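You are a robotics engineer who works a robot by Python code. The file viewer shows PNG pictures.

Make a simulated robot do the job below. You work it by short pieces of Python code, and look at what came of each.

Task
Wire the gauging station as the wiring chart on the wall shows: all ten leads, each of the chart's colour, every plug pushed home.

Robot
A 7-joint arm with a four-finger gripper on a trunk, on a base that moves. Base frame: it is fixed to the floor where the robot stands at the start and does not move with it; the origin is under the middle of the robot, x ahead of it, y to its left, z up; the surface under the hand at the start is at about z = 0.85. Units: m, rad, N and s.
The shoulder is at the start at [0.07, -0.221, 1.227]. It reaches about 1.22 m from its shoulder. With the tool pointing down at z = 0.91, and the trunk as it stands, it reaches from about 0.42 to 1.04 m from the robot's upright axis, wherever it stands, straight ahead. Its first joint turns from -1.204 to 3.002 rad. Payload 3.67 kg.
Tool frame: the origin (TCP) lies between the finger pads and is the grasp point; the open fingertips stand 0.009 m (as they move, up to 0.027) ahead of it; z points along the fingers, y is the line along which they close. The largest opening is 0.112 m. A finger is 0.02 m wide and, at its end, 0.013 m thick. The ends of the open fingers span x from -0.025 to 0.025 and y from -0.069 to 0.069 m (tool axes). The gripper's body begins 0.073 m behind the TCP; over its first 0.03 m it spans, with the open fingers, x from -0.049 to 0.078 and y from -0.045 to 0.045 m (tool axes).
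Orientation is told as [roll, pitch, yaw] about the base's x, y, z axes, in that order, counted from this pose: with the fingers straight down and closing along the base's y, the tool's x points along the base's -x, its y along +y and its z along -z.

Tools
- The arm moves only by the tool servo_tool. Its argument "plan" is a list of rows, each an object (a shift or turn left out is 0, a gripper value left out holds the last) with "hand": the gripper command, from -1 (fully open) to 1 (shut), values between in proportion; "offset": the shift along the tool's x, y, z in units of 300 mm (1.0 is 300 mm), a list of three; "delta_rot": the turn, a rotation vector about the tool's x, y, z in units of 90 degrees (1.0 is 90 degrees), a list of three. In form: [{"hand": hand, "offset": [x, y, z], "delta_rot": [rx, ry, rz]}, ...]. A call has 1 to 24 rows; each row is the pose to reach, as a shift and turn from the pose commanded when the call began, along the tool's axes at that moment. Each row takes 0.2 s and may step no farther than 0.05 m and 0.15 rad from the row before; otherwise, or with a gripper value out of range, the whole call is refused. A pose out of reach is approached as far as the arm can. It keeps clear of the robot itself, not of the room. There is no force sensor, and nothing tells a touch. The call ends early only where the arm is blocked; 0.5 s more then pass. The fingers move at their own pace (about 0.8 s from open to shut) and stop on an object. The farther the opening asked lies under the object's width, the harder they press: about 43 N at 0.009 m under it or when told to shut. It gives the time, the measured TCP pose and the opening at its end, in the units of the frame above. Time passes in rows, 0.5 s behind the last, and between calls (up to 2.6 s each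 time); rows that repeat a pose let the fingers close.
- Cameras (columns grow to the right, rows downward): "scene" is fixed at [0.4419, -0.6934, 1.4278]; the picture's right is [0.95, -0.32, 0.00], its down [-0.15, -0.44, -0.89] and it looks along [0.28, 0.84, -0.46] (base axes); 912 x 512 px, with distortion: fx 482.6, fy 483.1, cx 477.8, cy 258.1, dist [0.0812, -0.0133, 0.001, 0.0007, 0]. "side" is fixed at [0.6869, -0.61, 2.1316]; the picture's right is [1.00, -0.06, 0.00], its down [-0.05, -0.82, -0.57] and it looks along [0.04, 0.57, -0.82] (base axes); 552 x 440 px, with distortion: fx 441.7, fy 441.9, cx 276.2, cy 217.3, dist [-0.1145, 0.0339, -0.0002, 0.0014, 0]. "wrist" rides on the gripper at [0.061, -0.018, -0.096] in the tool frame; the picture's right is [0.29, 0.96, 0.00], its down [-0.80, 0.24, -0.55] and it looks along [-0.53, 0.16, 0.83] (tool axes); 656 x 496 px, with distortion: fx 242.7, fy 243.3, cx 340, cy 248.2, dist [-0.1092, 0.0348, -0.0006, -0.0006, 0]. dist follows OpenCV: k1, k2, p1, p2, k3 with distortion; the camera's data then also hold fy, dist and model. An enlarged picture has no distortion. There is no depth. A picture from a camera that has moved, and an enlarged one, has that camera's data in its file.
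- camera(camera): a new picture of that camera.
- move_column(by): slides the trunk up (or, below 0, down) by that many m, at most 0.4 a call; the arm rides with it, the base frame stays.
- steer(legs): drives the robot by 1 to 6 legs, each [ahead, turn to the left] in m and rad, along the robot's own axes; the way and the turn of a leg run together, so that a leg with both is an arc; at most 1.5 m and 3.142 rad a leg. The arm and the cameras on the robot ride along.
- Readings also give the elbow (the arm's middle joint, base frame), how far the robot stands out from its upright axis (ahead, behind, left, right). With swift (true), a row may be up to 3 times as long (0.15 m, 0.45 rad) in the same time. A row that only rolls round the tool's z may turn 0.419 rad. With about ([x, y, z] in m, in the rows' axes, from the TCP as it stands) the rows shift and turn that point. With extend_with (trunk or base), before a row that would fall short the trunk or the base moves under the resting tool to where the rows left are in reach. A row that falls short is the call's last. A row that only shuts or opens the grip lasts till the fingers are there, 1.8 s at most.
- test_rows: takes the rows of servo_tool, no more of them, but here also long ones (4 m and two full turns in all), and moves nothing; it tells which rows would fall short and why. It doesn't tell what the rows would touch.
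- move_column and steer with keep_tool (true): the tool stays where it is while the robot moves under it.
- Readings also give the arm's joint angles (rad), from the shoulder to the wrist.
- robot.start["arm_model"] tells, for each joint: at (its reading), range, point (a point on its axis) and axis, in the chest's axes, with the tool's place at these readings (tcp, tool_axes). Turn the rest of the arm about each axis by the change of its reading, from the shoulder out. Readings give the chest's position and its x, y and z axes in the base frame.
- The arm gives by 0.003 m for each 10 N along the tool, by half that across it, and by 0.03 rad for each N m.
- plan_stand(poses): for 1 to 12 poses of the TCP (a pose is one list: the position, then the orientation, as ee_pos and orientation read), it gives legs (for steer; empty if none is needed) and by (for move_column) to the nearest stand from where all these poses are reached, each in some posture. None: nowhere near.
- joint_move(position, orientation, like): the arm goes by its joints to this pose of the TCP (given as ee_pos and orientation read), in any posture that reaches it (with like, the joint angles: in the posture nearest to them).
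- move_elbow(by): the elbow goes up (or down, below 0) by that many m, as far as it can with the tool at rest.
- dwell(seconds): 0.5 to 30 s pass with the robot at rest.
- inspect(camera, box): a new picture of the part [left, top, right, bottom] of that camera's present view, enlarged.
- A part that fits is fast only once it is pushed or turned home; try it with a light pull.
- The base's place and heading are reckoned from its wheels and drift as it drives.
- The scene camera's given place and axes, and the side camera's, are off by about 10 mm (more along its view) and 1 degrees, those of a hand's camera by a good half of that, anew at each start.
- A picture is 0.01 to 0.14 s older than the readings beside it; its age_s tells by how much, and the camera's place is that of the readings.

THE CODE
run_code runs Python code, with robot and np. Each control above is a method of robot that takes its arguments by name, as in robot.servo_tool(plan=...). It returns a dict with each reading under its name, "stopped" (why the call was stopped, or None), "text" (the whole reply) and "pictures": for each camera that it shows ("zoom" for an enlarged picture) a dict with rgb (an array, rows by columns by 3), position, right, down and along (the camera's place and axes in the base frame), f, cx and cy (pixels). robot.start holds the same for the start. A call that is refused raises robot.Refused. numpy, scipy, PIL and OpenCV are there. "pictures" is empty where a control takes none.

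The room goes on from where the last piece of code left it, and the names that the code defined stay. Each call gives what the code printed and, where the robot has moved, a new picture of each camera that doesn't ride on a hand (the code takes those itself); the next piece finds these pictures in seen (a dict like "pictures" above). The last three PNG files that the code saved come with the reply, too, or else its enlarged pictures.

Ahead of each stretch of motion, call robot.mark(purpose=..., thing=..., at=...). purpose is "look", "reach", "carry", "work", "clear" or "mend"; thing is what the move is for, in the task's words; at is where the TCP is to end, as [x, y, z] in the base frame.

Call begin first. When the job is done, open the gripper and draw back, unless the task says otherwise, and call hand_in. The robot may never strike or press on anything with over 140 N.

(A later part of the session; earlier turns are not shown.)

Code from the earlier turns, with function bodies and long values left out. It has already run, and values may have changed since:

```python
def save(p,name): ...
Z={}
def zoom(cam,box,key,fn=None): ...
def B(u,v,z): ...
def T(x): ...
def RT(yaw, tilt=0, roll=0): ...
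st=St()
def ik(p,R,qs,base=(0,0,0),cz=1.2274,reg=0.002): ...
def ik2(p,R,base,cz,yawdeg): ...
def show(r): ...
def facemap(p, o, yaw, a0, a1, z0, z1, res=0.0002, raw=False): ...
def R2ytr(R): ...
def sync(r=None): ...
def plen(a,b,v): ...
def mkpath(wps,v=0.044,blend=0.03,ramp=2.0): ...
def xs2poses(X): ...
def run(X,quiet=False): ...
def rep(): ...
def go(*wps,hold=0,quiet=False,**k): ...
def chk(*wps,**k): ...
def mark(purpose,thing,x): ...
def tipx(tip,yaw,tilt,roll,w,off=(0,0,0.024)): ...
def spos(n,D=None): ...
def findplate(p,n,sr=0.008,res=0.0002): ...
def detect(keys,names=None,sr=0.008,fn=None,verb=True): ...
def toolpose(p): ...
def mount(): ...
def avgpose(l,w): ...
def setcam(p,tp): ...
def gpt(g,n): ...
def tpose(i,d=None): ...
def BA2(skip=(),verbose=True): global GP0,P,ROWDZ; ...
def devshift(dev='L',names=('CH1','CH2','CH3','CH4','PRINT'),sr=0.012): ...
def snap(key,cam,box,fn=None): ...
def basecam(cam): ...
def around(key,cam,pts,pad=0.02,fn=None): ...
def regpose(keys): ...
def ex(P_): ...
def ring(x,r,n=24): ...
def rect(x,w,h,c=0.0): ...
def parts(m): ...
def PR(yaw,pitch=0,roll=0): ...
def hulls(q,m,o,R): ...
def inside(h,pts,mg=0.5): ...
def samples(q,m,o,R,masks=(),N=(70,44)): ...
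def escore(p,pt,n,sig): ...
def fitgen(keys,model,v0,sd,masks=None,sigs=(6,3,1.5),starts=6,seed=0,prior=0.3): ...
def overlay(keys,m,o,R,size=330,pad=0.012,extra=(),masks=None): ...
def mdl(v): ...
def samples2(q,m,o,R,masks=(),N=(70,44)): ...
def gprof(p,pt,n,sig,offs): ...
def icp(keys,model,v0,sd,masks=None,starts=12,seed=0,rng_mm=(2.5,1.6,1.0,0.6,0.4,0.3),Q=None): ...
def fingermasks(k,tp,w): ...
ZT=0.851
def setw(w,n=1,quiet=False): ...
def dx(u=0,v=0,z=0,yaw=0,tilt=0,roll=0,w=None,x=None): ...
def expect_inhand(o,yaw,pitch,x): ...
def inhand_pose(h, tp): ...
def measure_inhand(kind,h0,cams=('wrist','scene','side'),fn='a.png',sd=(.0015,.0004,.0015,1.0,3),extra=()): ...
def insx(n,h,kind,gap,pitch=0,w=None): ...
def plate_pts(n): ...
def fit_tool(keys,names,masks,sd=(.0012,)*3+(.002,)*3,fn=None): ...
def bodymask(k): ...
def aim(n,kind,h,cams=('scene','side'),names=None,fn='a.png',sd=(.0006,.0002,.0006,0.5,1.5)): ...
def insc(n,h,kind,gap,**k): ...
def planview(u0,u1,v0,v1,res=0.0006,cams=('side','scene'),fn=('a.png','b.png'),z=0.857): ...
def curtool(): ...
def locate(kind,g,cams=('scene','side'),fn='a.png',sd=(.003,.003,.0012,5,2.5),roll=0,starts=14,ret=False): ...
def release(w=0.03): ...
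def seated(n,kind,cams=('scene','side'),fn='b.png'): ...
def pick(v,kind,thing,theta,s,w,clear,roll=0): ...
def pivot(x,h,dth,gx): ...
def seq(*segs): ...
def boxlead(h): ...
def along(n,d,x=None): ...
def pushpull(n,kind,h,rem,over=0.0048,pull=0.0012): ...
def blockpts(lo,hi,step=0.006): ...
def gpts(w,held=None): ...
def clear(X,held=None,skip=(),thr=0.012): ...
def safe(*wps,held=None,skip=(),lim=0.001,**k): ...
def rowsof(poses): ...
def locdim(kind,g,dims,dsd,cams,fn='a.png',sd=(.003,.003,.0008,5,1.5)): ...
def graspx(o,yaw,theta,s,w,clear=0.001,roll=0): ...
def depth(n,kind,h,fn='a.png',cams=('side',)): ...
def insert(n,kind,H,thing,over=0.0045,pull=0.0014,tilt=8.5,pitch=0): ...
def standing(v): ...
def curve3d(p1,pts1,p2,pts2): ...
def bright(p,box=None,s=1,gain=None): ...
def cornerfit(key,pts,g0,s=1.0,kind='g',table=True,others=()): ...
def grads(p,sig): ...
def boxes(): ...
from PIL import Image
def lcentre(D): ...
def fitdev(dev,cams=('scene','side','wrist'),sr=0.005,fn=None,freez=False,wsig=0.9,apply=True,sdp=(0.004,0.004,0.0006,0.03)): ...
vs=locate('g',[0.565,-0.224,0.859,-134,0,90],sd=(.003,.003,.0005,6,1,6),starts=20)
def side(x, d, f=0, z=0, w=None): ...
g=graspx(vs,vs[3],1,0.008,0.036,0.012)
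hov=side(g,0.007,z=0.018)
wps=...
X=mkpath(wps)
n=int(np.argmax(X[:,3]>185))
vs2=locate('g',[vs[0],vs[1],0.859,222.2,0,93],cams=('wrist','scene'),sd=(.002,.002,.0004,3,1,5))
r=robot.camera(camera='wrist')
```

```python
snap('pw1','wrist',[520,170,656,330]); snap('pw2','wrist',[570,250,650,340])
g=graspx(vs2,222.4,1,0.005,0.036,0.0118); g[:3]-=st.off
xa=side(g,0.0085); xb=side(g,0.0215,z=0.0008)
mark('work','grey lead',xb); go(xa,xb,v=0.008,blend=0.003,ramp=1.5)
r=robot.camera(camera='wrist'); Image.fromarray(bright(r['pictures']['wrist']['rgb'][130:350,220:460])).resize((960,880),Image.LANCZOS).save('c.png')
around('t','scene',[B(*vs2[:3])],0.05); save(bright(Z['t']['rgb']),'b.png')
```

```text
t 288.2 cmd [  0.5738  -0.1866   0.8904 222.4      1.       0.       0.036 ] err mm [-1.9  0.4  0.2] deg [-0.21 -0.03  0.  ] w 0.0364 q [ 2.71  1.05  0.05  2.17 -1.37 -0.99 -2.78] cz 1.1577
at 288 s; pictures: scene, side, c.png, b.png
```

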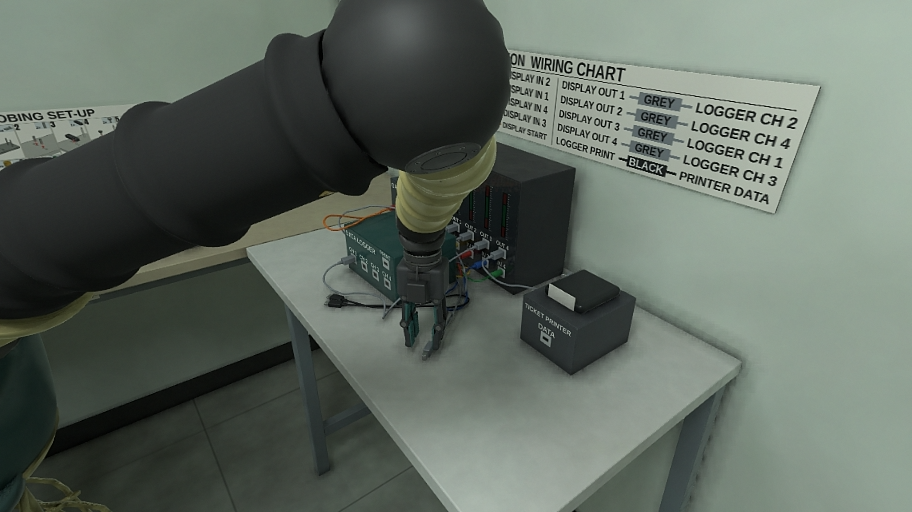

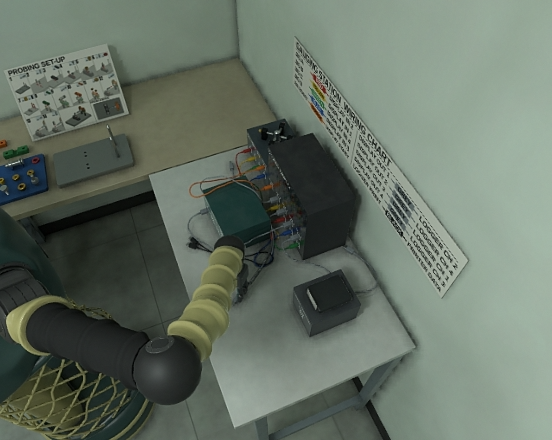

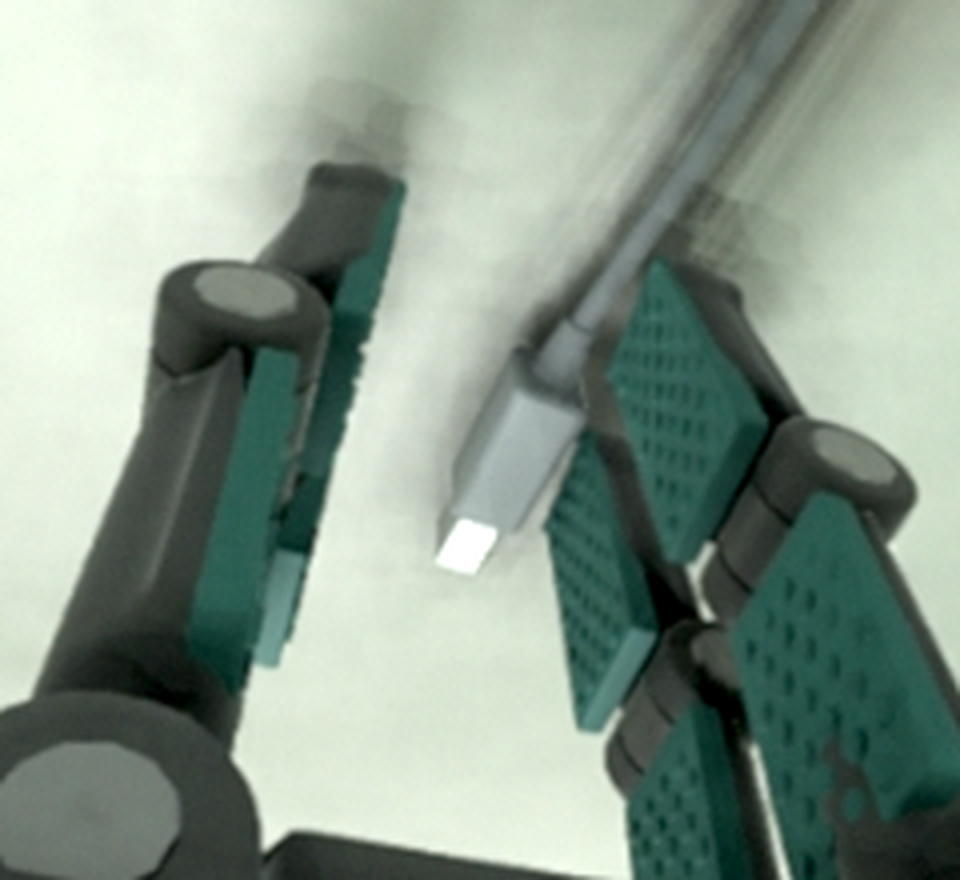

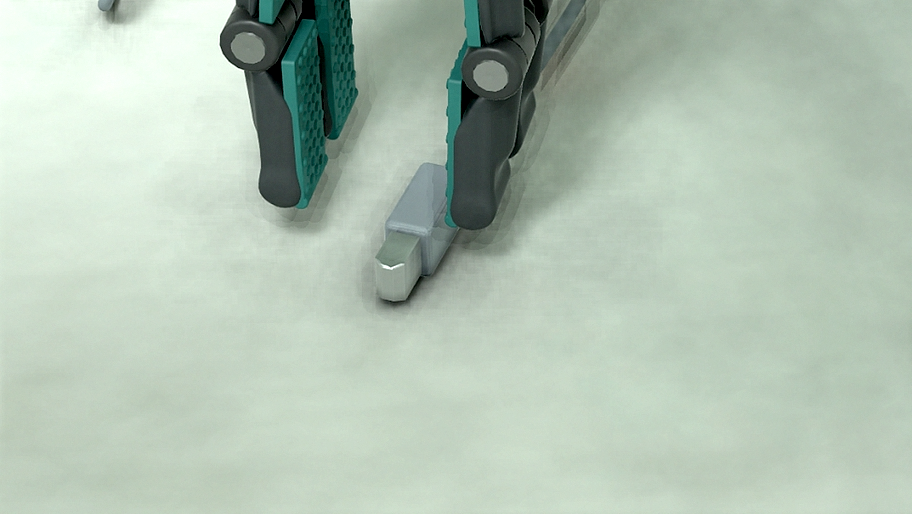

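```python
vs3=locate('g',[0.555,-0.215,0.859,213,0,90],cams=('wrist','scene'),sd=(.003,.003,.0004,5,1,4),starts=20); print(st.off)
p=zoom('scene',[398,318,458,366],'t'); save(bright(p['rgb']),'b.png')
```

```text
plug [  0.5574  -0.2111   0.8593 213.9844  -0.0633  90.2984] [-61.5, -60.7, -60.6, -60.6, -60.1] sd [0.14 0.13 0.15] [0.3 0.6 0.9]
[-0.0012  0.0005  0.0004]
at 288 s; pictures: a.png, b.png
```

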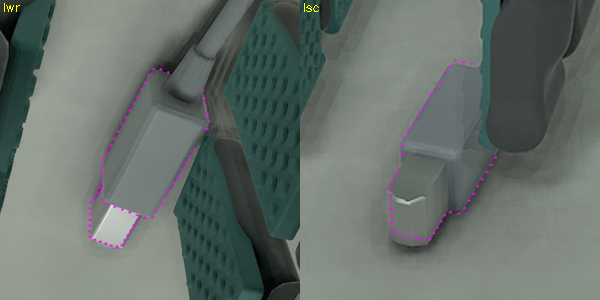

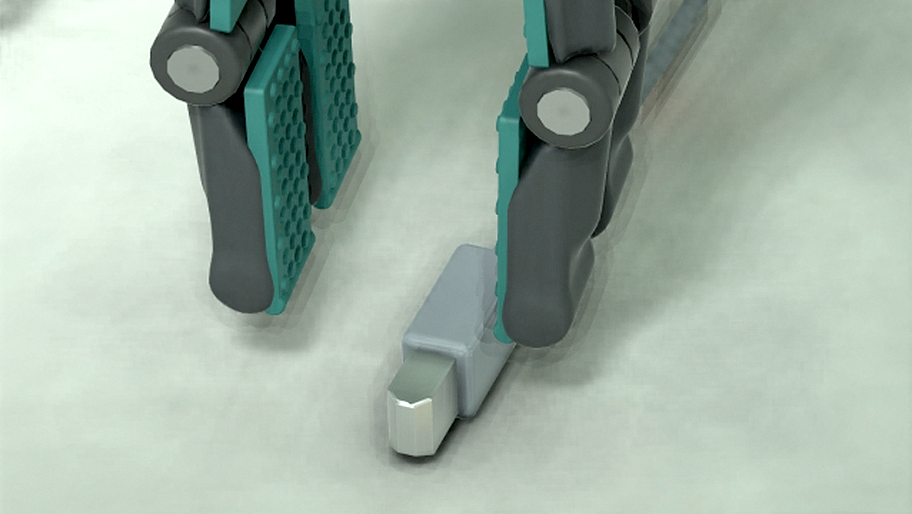

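```python
g0=graspx(vs3,214,1,0.005,0.036,0.0); g0[:3]-=st.off
P_=lambda d,zp: side(g0,0.0144-d,z=zp-0.0016)
wps=[dx(z=0.005),P_(0,0.019),P_(0,0.0152),P_(0.006,0.0143),P_(0.010,0.012),P_(0.0115,0.006)]
mark('work','grey lead',wps[-1]); go(*wps,v=0.0045,blend=0.001,ramp=1.2)
r=robot.camera(camera='wrist'); Image.fromarray(bright(r['pictures']['wrist']['rgb'][130:350,220:460])).resize((960,880),Image.LANCZOS).save('c.png')
p=zoom('scene',[398,318,458,366],'t'); save(bright(p['rgb']),'b.png')
```

```text
t 290.1 cmd [  0.5822  -0.1922   0.8822 214.       1.       0.       0.036 ] err mm [-2.6  1.7 -0.6] deg [-0.06  0.15 -0.17] w 0.0364 q [ 2.7   1.04  0.04  2.14 -1.36 -0.96 -2.66] cz 1.1552
at 290 s; pictures: scene, side, c.png, b.png
```

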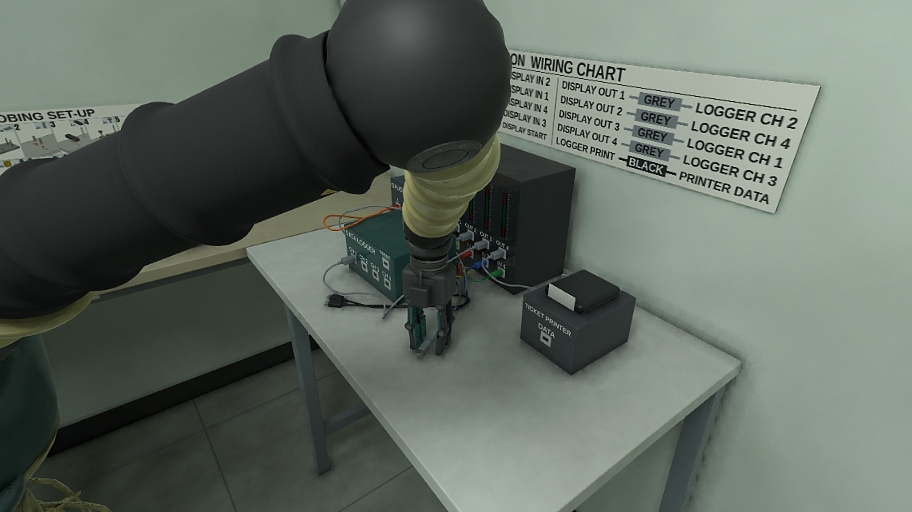

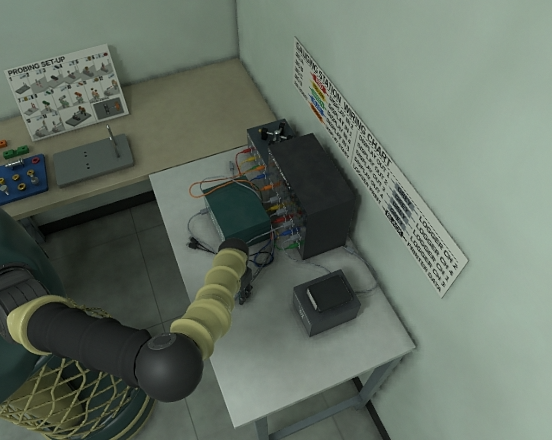

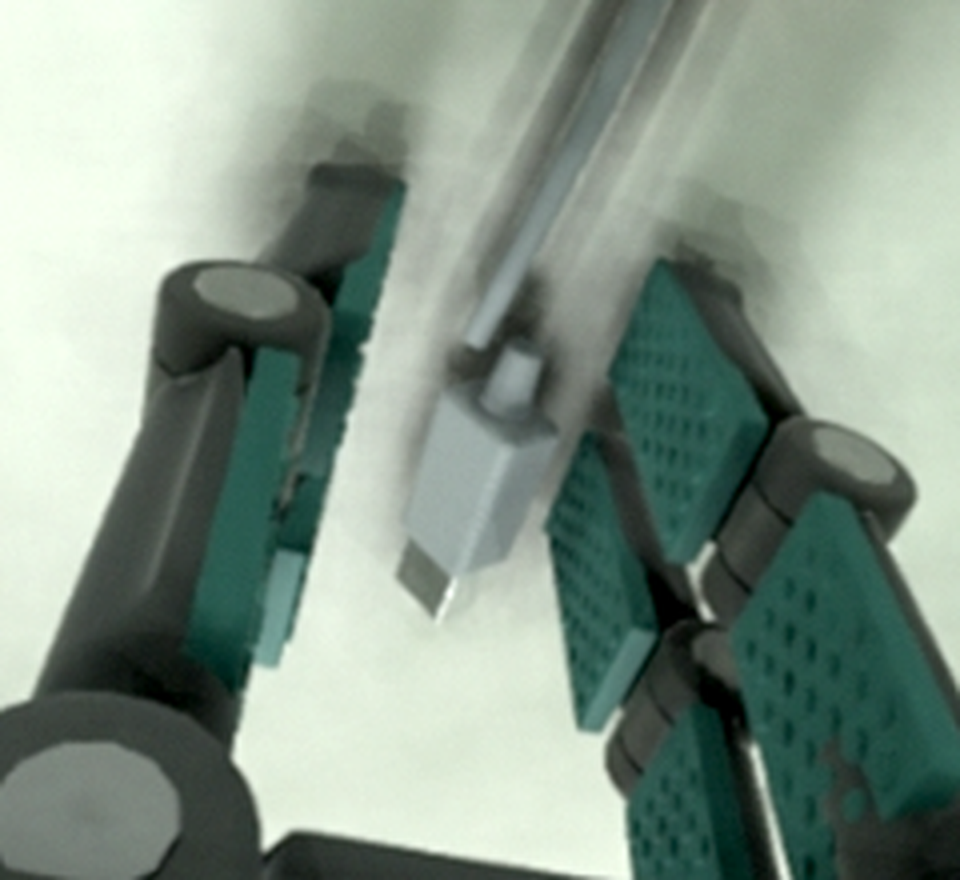

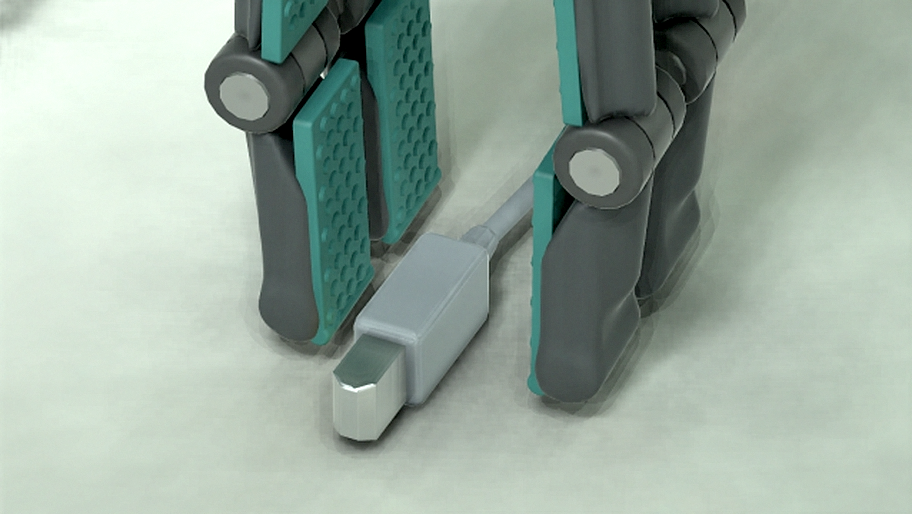

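```python
r=robot.camera(camera='wrist'); Image.fromarray(bright(r['pictures']['wrist']['rgb'][130:350,220:460])).resize((960,880),Image.LANCZOS).save('c.png')
vs4=locate('g',[0.555,-0.213,0.859,212,0,90],cams=('wrist','scene'),sd=(.003,.003,.0006,5,1,10),starts=20); print(st.off)
p=zoom('scene',[398,318,458,366],'t'); save(bright(p['rgb']),'b.png')
```

```text
plug [  0.5502  -0.2072   0.8594 210.8383  -0.0382  77.8667] [-37.6, -36.6, -29.0, -26.3, -23.6] sd [0.2  0.2  0.22] [0.4 0.7 1.2]
[-0.0013  0.0004 -0.0002]
at 290 s; pictures: c.png, a.png, b.png
```

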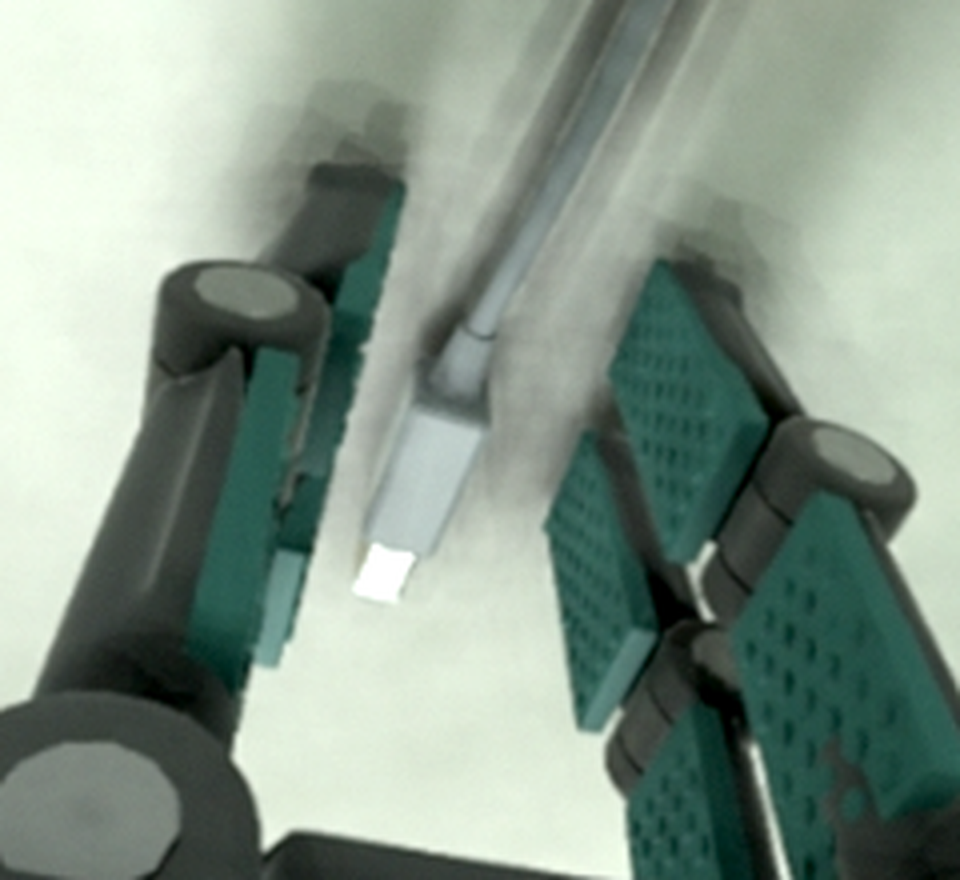

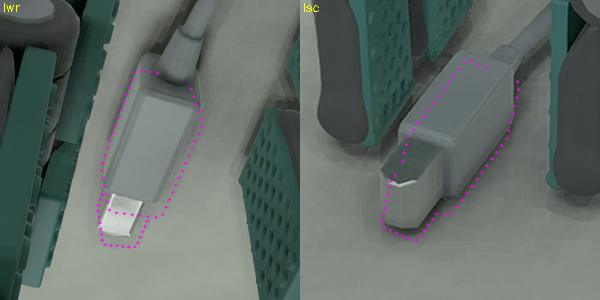

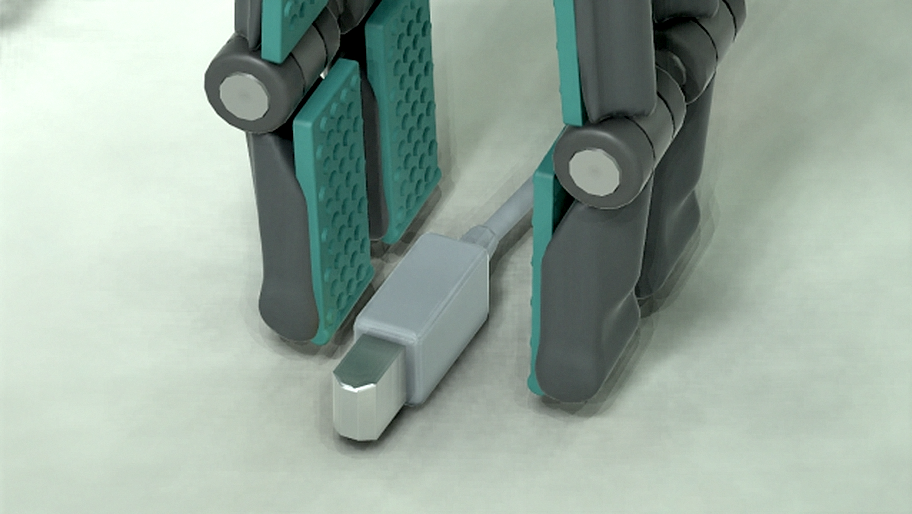

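```python
vs4=locate('g',[0.5535,-0.2068,0.859,211,0,90],cams=('wrist','scene'),sd=(.0025,.0025,.0004,4,0.7,3),starts=24); print(st.off)
```

```text
plug [  0.5526  -0.2035   0.8594 210.6319  -0.0464  88.3524] [-63.4, -62.7, -62.6, -62.4, -62.3] sd [0.15 0.13 0.16] [0.3 0.5 0.9]
[-0.0013  0.0004 -0.0002]
at 290 s; pictures: a.png
```

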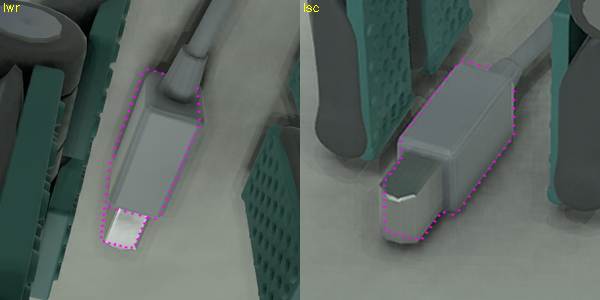

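```python
g0=graspx(vs4,210.7,1,0.005,0.036,0.0); g0[:3]-=st.off
P_=lambda d,zp: side(g0,-0.0142+d,z=zp-0.0016)
wps=[dx(z=0.0128),P_(0,0.019),P_(0,0.0152),P_(0.006,0.0143),P_(0.011,0.0115),P_(0.014,0.005)]
mark('mend','grey lead',wps[-1]); go(*wps,v=0.005,blend=0.001,ramp=1.2)
p=zoom('scene',[390,315,450,363],'t'); save(bright(p['rgb']),'b.png')
r=robot.camera(camera='wrist'); Image.fromarray(bright(r['pictures']['wrist']['rgb'][130:350,220:460])).resize((960,880),Image.LANCZOS).save('c.png')
```

```text
t 293.0 cmd [  0.5801  -0.1886   0.8818 210.7      1.       0.       0.036 ] err mm [-1.5  1.2 -0.7] deg [ 0.2  -0.14 -0.23] w 0.0364 q [ 2.69  1.04  0.04  2.15 -1.35 -0.96 -2.6 ] cz 1.1571
at 293 s; pictures: scene, side, b.png, c.png
```

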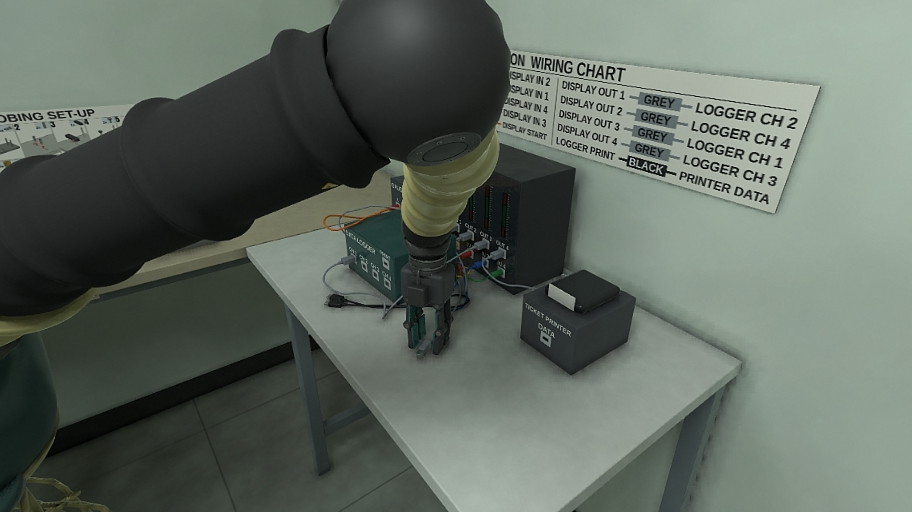

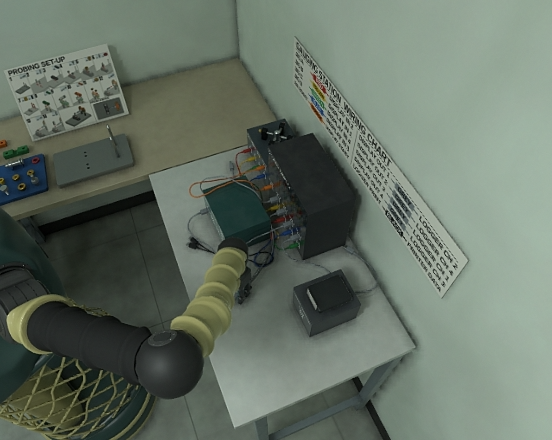

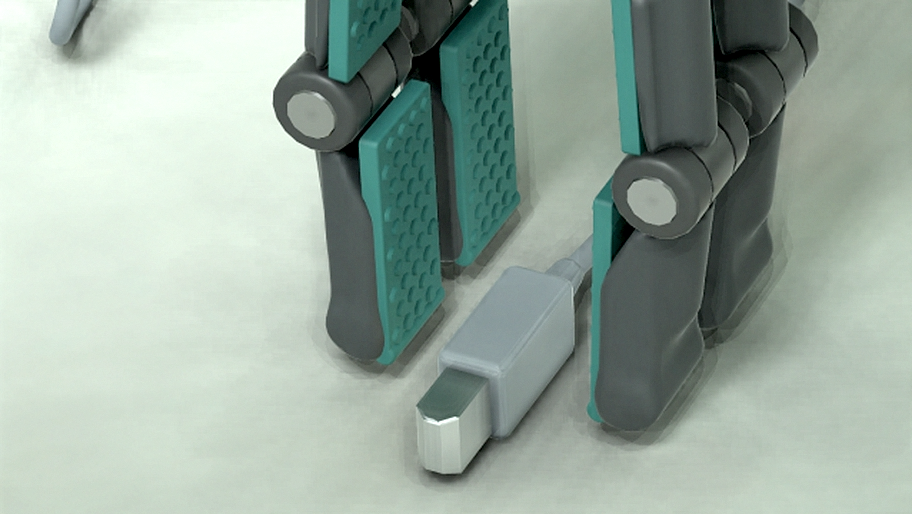

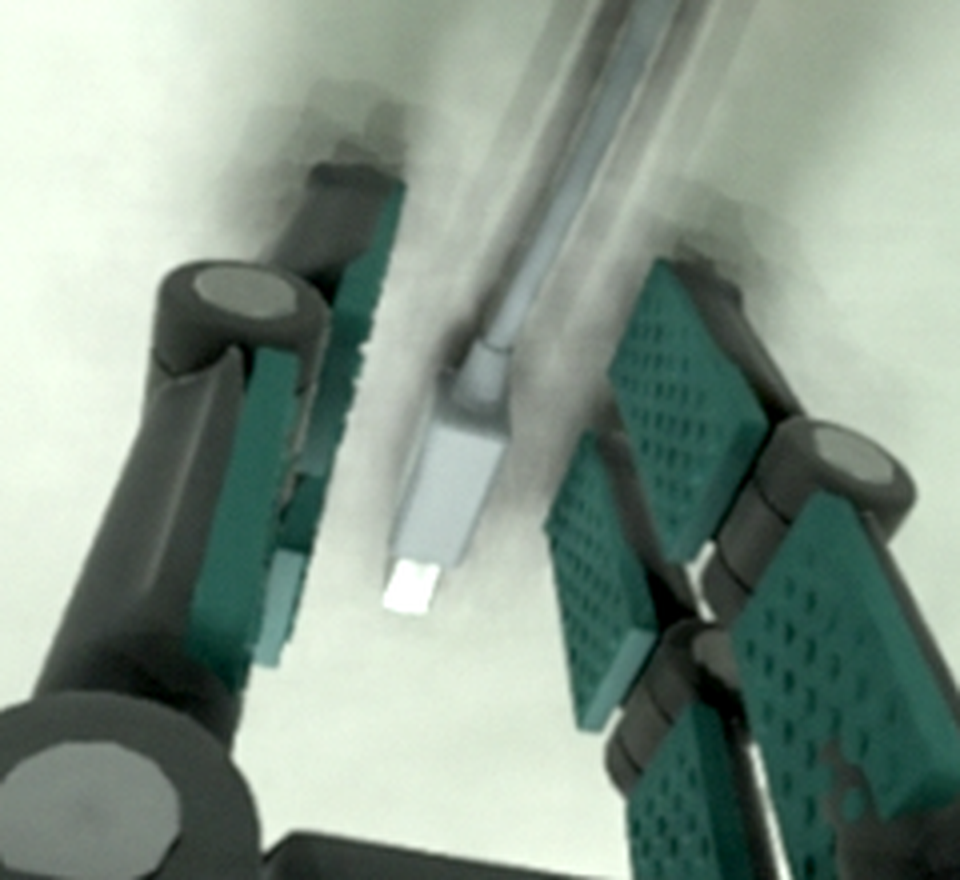

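```python
vs5=locate('g',[0.5526,-0.2035,0.859,210,0,90],cams=('wrist','scene'),sd=(.0025,.0025,.0004,4,0.7,3),starts=24); print(st.off, vs5-vs4)
X=mkpath.__wrapped__ if hasattr(mkpath,'__wrapped__') else None
xs=st.x.copy(); st.x=np.r_[0.5822,-0.1922,0.8822,214,1,0,0.036]; Xp=mkpath(wps,v=0.005,blend=0.001,ramp=1.2); st.x=xs
a=np.radians(210.7); rr=np.array([np.sin(a),-np.cos(a)])
print(np.round(np.c_[(Xp[:,:2]-g0[:2])@rr+0.0142,Xp[:,2]-g0[2]+0.0016]*1e3,1))
p=snap('t','wrist',[290,215,390,290]); save(bright(p['rgb']),'b.png')
```

```text
plug [  0.5521  -0.2035   0.8595 209.215   -0.1851  88.9817] [-68.2, -68.2, -68.1, -68.1, -68.0] sd [0.15 0.13 0.15] [0.3 0.5 0.8]
[-0.0007  0.0002 -0.    ] [-0.0005  0.      0.     -1.4169 -0.1387  0.6294]
[[ 9.8  7.3]
 [ 9.8 11.7]
 [ 9.8 16.2]
 [ 6.9 18.4]
 [ 2.4 18.8]
 [ 0.  16.5]
 [ 3.5 14.7]
 [ 7.7 13.3]
 [11.3 10.7]
 [13.2  6.7]
 [14.   5. ]]
at 293 s; pictures: a.png, b.png
```

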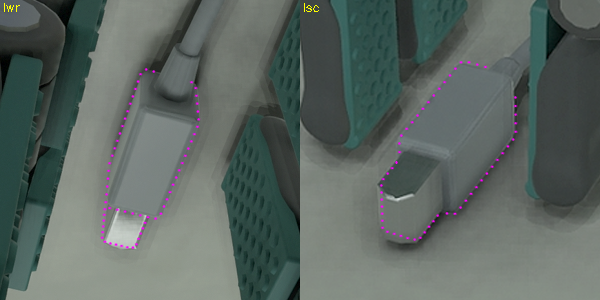

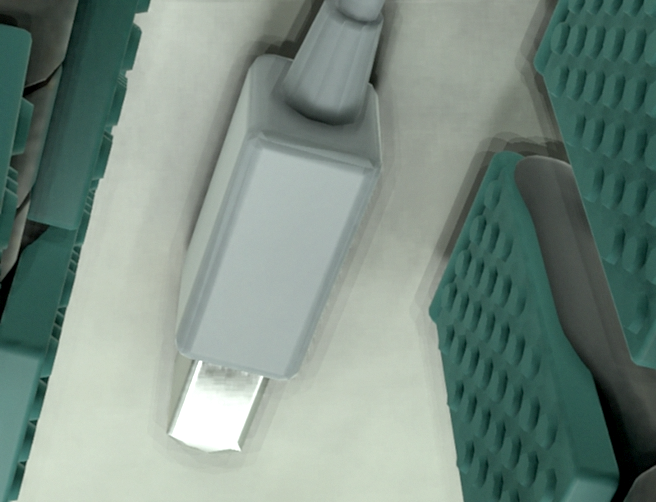

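```python
g0=graspx(vs5,209.5,1,0.005,0.036,0.0); g0[:3]-=st.off
P_=lambda d,zp: side(g0,-0.0138+d,z=zp-0.0016)
rows=[dx(z=0.007),dx(z=0.0135),P_(0.003,0.0195),P_(-0.0005,0.019),P_(-0.0005,0.0165),P_(0,0.0145),P_(0,0.0143)]
mark('mend','grey lead',P_(0.012,0.005)); run(rows)
p=zoom('scene',[390,315,450,363],'t'); save(bright(p['rgb']),'b.png')
p=snap('t','wrist',[270,205,390,300]); save(bright(p['rgb']),'c.png')
```

```text
t 294.5 cmd [  0.5861  -0.2007   0.8909 209.5      1.       0.       0.036 ] err mm [-1.2  0.8  1.7] deg [-0.2   0.15 -0.23] w 0.0364 q [ 2.73  1.06  0.02  2.13 -1.34 -0.99 -2.61] cz 1.1576
at 295 s; pictures: scene, side, b.png, c.png
```

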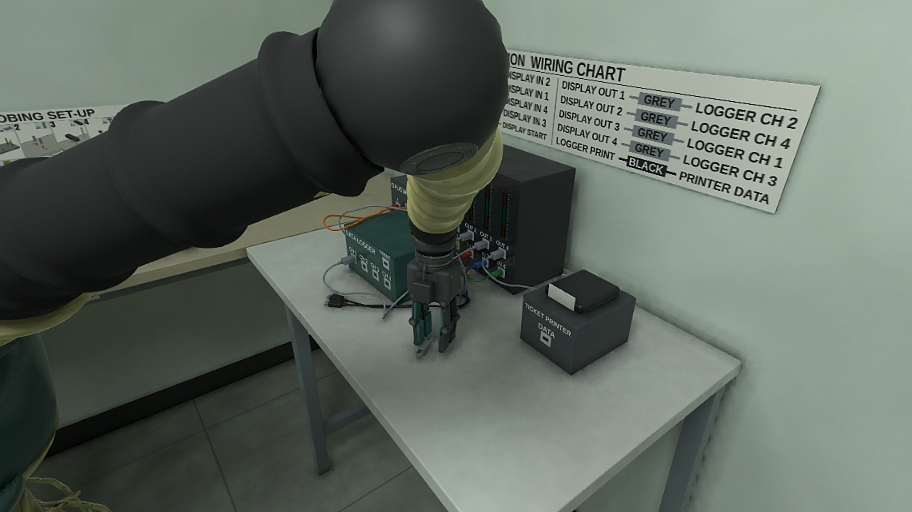

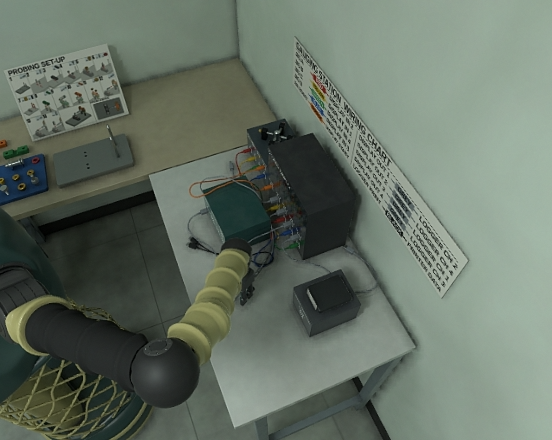

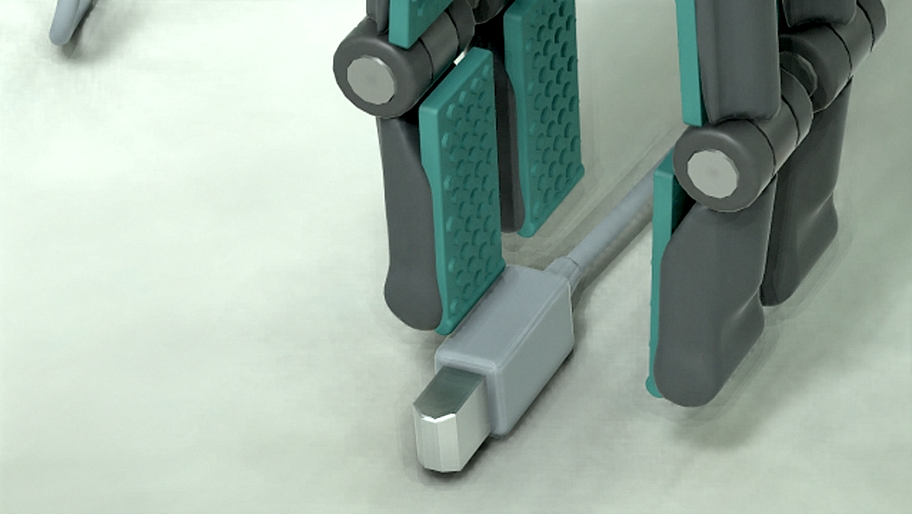

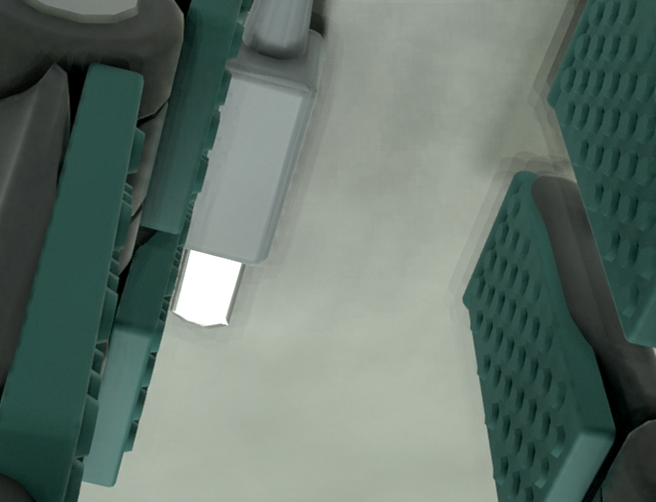

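```python
run([P_(0.002,0.0142),P_(0.0045,0.0138),P_(0.007,0.013),P_(0.009,0.0115),P_(0.0105,0.009),P_(0.0115,0.006),P_(0.012,0.0045)])
p=zoom('scene',[390,315,450,363],'t'); save(bright(p['rgb']),'b.png')
p=snap('t','wrist',[270,205,390,300]); save(bright(p['rgb']),'c.png')
```

```text
t 296.3 cmd [  0.5802  -0.1903   0.8811 209.5      1.       0.       0.036 ] err mm [-0.8  0.2 -0.3] deg [-0.2   0.2  -0.11] w 0.0364 q [ 2.69  1.04  0.04  2.14 -1.35 -0.96 -2.58] cz 1.1575
at 296 s; pictures: scene, side, b.png, c.png
```

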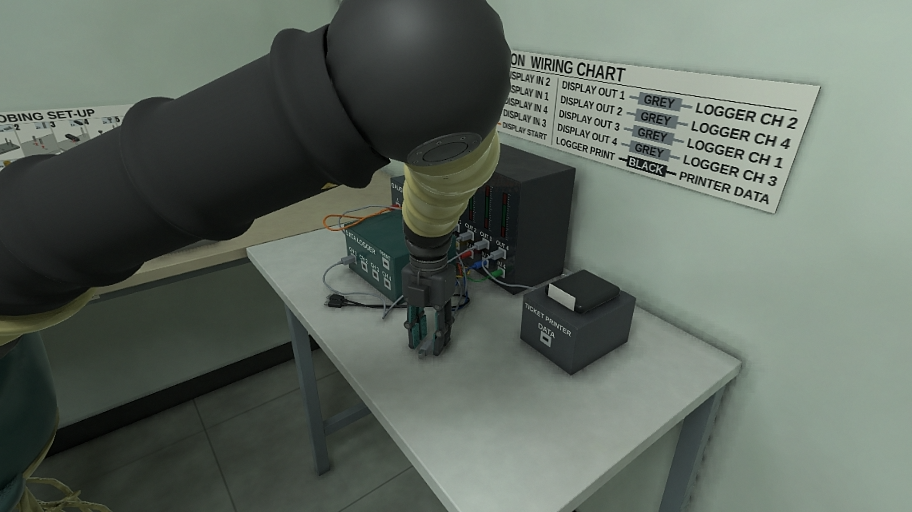

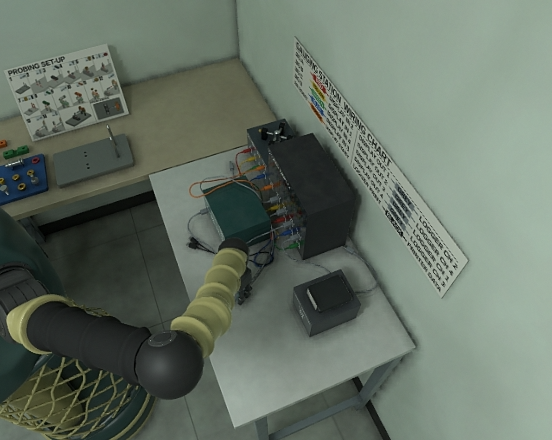

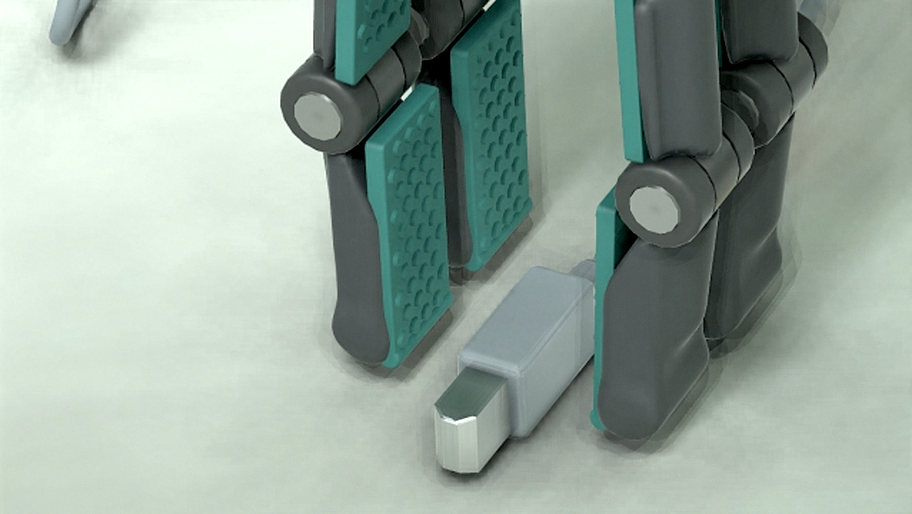

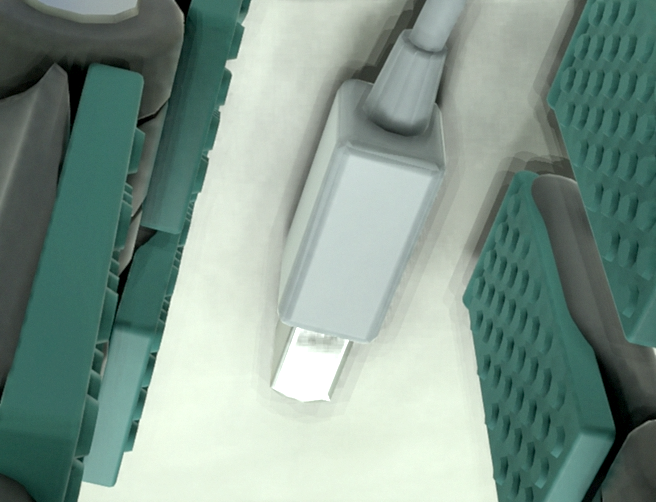

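```python
vs6=locate('g',[0.5535,-0.206,0.859,209.5,0,90],cams=('wrist','scene'),sd=(.0025,.0025,.0004,4,0.7,3),starts=24); print(st.off, vs6-vs5)
yw=vs6[3]; a=np.radians(yw); ff=np.array([np.cos(a),np.sin(a),0]); rr=np.array([np.sin(a),-np.cos(a),0]); off0=st.off.copy()
def E_(d,z,w=0.023,beta=-18,ov=0.0042):
    tip=np.r_[vs6[:2],ZT]-0.018*ff+(0.0061-ov+d)*rr+[0,0,z]-off0
    return tipx(tip,yw,0,beta,w,off=(-0.015,-w/2,0.0259))
for e in (E_(0,0.02),E_(0.008,0.0126)):
    R=RT(*e[3:6]); print(e,[np.round((T(B(*e[:3])+R@np.array(o))-[*vs6[:2],ZT])@np.array([ff,rr,[0,0,1]]).T*1e3,1) for o in ((-0.015,-0.0115,0.0259),(-0.015,0.0115,0.0259),(-0.015,0.0195,0.0218))])
print(chk(dx(z=0.016),E_(0,0.02),E_(0.008,0.0126))[:300])
```

```text
plug [  0.5549  -0.205    0.8592 207.7944  -0.0962  89.441 ] [-67.3, -67.3, -67.3, -67.3, -67.1] sd [0.15 0.12 0.14] [0.3 0.5 0.8]
[-0.0006  0.0001  0.0001] [ 0.0028 -0.0015 -0.0002 -1.4206  0.0889  0.4592]
[  0.5926  -0.2048   0.892  207.7944   0.     -18.       0.023 ] [array([-18.5,   1.5,  19.9]), array([-18.5, -20.4,  12.8]), array([-18.5, -29.2,  14.2])]
[  0.5889  -0.1978   0.8846 207.7944   0.     -18.       0.023 ] [array([-18.5,   9.5,  12.5]), array([-18.5, -12.4,   5.4]), array([-18.5, -21.2,   6.8])]
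every row is in reach
at 296 s; pictures: scene, side, a.png
```

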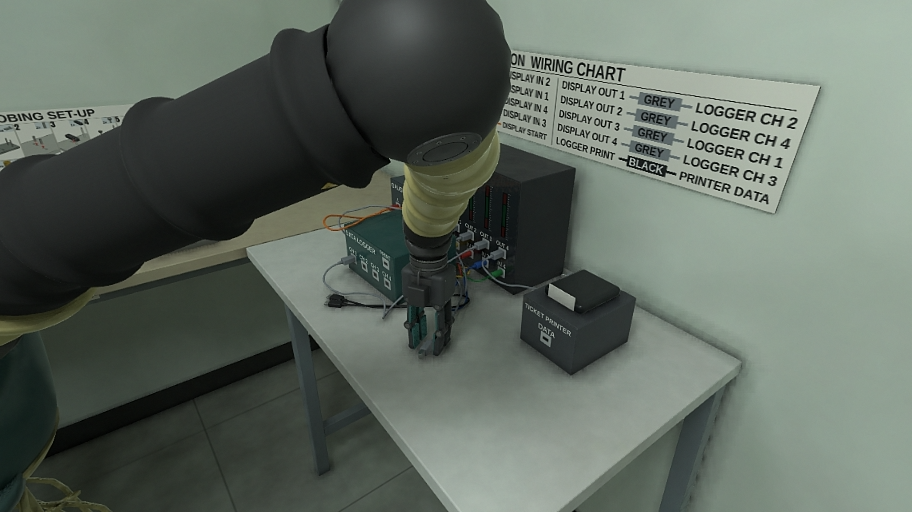

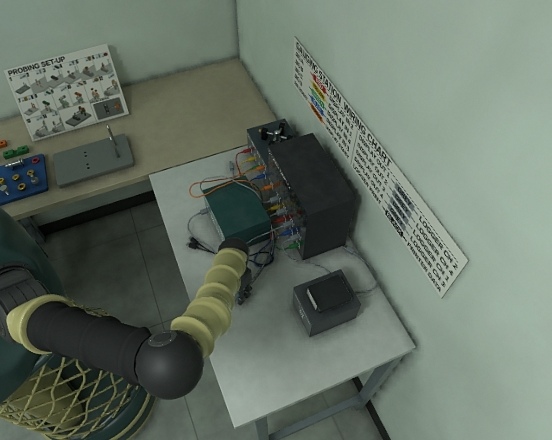

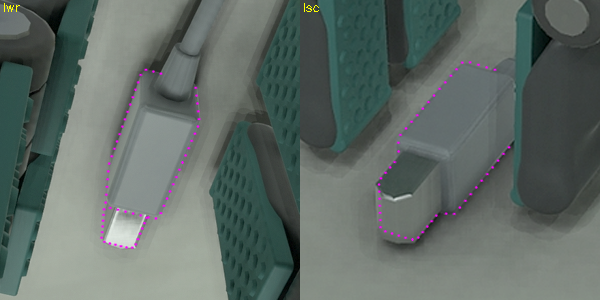

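```python
mark('mend','grey lead',E_(0.008,0.0126))
go(dx(z=0.0165,roll=-3),E_(0,0.0195),v=0.01,blend=0.004,ramp=1.2)
vs7=locate('g',vs6,cams=('wrist','scene'),sd=(.0012,.0012,.0004,1.5,0.7,2),starts=12); print(st.off, vs7-vs6, st.last['width'])
p=zoom('scene',[395,315,455,363],'t'); save(bright(p['rgb']),'b.png')
```

```text
t 297.8 cmd [  0.5926  -0.2048   0.8915 207.7944   0.     -18.       0.023 ] err mm [-0.9  0.1  0.7] deg [-0.19 -0.06 -0.16] w 0.0224 q [ 2.84  1.27 -0.01  2.04 -1.12 -1.04 -2.85] cz 1.157
plug [  0.5541  -0.2041   0.8593 207.7142  -0.165   89.1693] [-21.5, -21.5, -21.5, -21.5, -21.5] sd [0.23 0.22 0.25] [0.7 0.6 1.3]
[-0.0007  0.      0.0004] [-0.0008  0.0009  0.0001 -0.0802 -0.0688 -0.2717] 0.0224
at 298 s; pictures: scene, side, a.png, b.png
```

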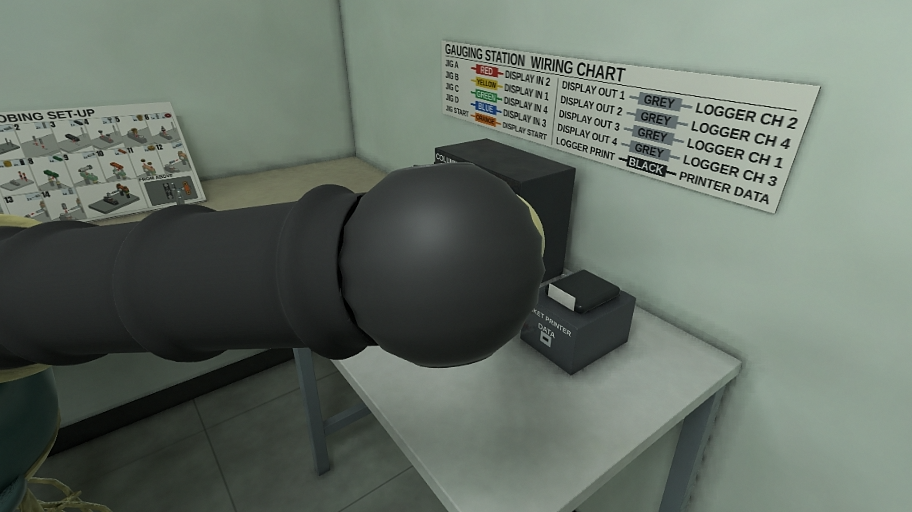

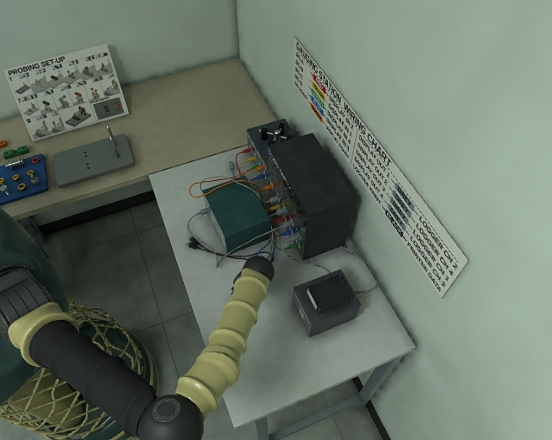

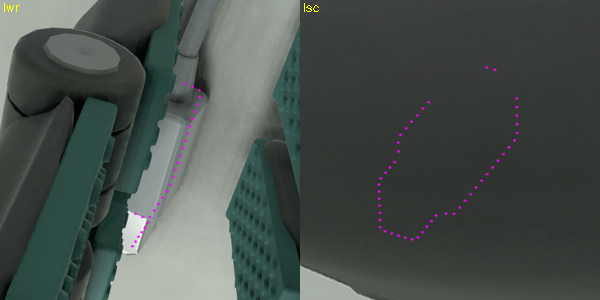

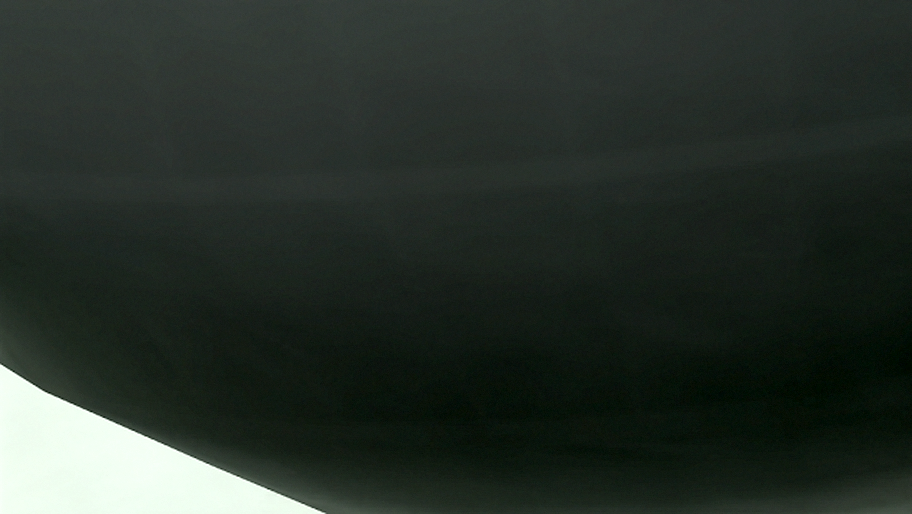

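```python
print(st.last['elbow'])
run([E_(0,0.017),E_(0,0.0149),E_(0,0.0148),E_(0.0025,0.0149),E_(0.005,0.0147),E_(0.0068,0.0138),E_(0.0075,0.0126),E_(0.0075,0.0122)])
p=snap('t','wrist',[280,205,400,310]); save(bright(p['rgb']),'c.png')
```

```text
[0.5047, -0.4497, 1.2915]
t 299.4 cmd [  0.5891  -0.1982   0.8842 207.7944   0.     -18.       0.023 ] err mm [-2.   2.8  1.3] deg [-0.33  0.   -0.16] w 0.0229 q [ 2.81  1.27  0.    2.04 -1.12 -1.03 -2.84] cz 1.1574
at 300 s; pictures: scene, side, c.png
```

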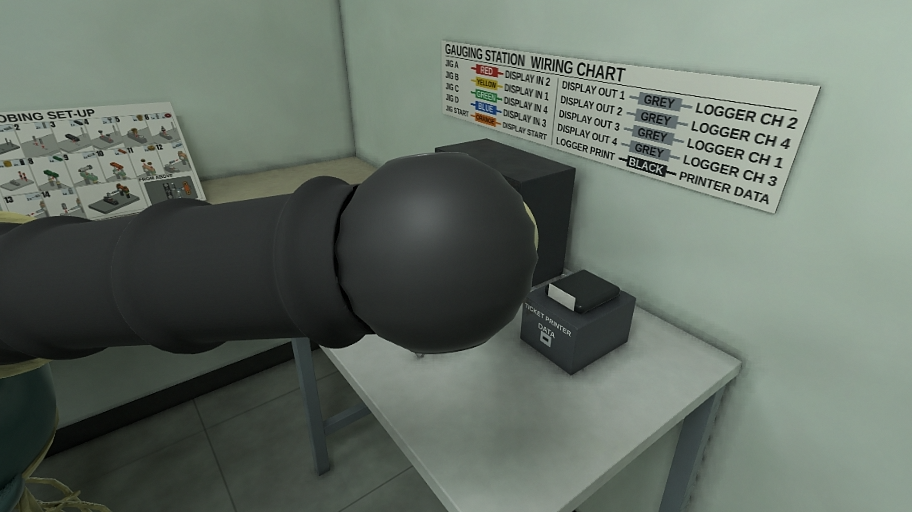

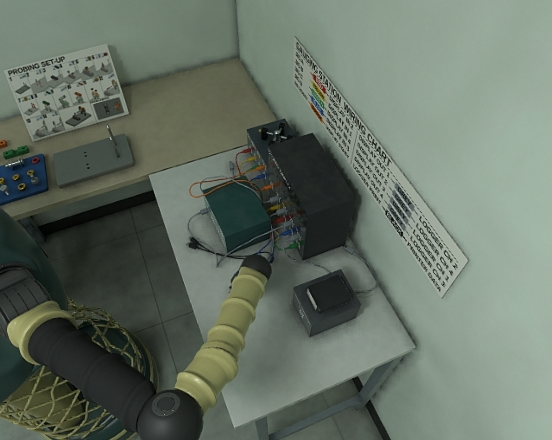

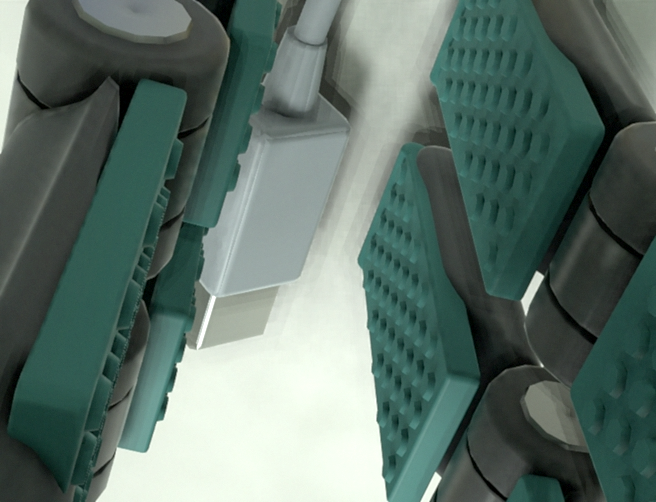

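```python
res=[]
for r0 in (130,50):
    vv,im=locate('g',[0.5535,-0.202,0.861,207.8,0,r0],cams=('wrist',),sd=(.002,.002,.0005,2,0.7,10),starts=16,ret=True,fn=None); res.append(im)
save(bright(np.hstack(res)),'a.png'); print(st.off)
print(T(PR(0,0,20)@np.array([0,0,1.])))
```

```text
plug [  0.5536  -0.2009   0.861  208.1983   0.0405 132.0378] [-22.5, -21.7, -20.5, -20.5, -20.4] sd [0.37 0.24 0.49] [1.2 0.7 3.1]
plug [  0.5552  -0.2003   0.8609 208.1675  -0.0269  44.7031] [-20.3, -20.3, -20.1, -18.3, -17.7] sd [0.38 0.2  0.49] [1.3 0.7 2.3]
[-0.0012  0.0012  0.0009]
[-0.     -0.342   0.9397]
at 300 s; pictures: a.png
```

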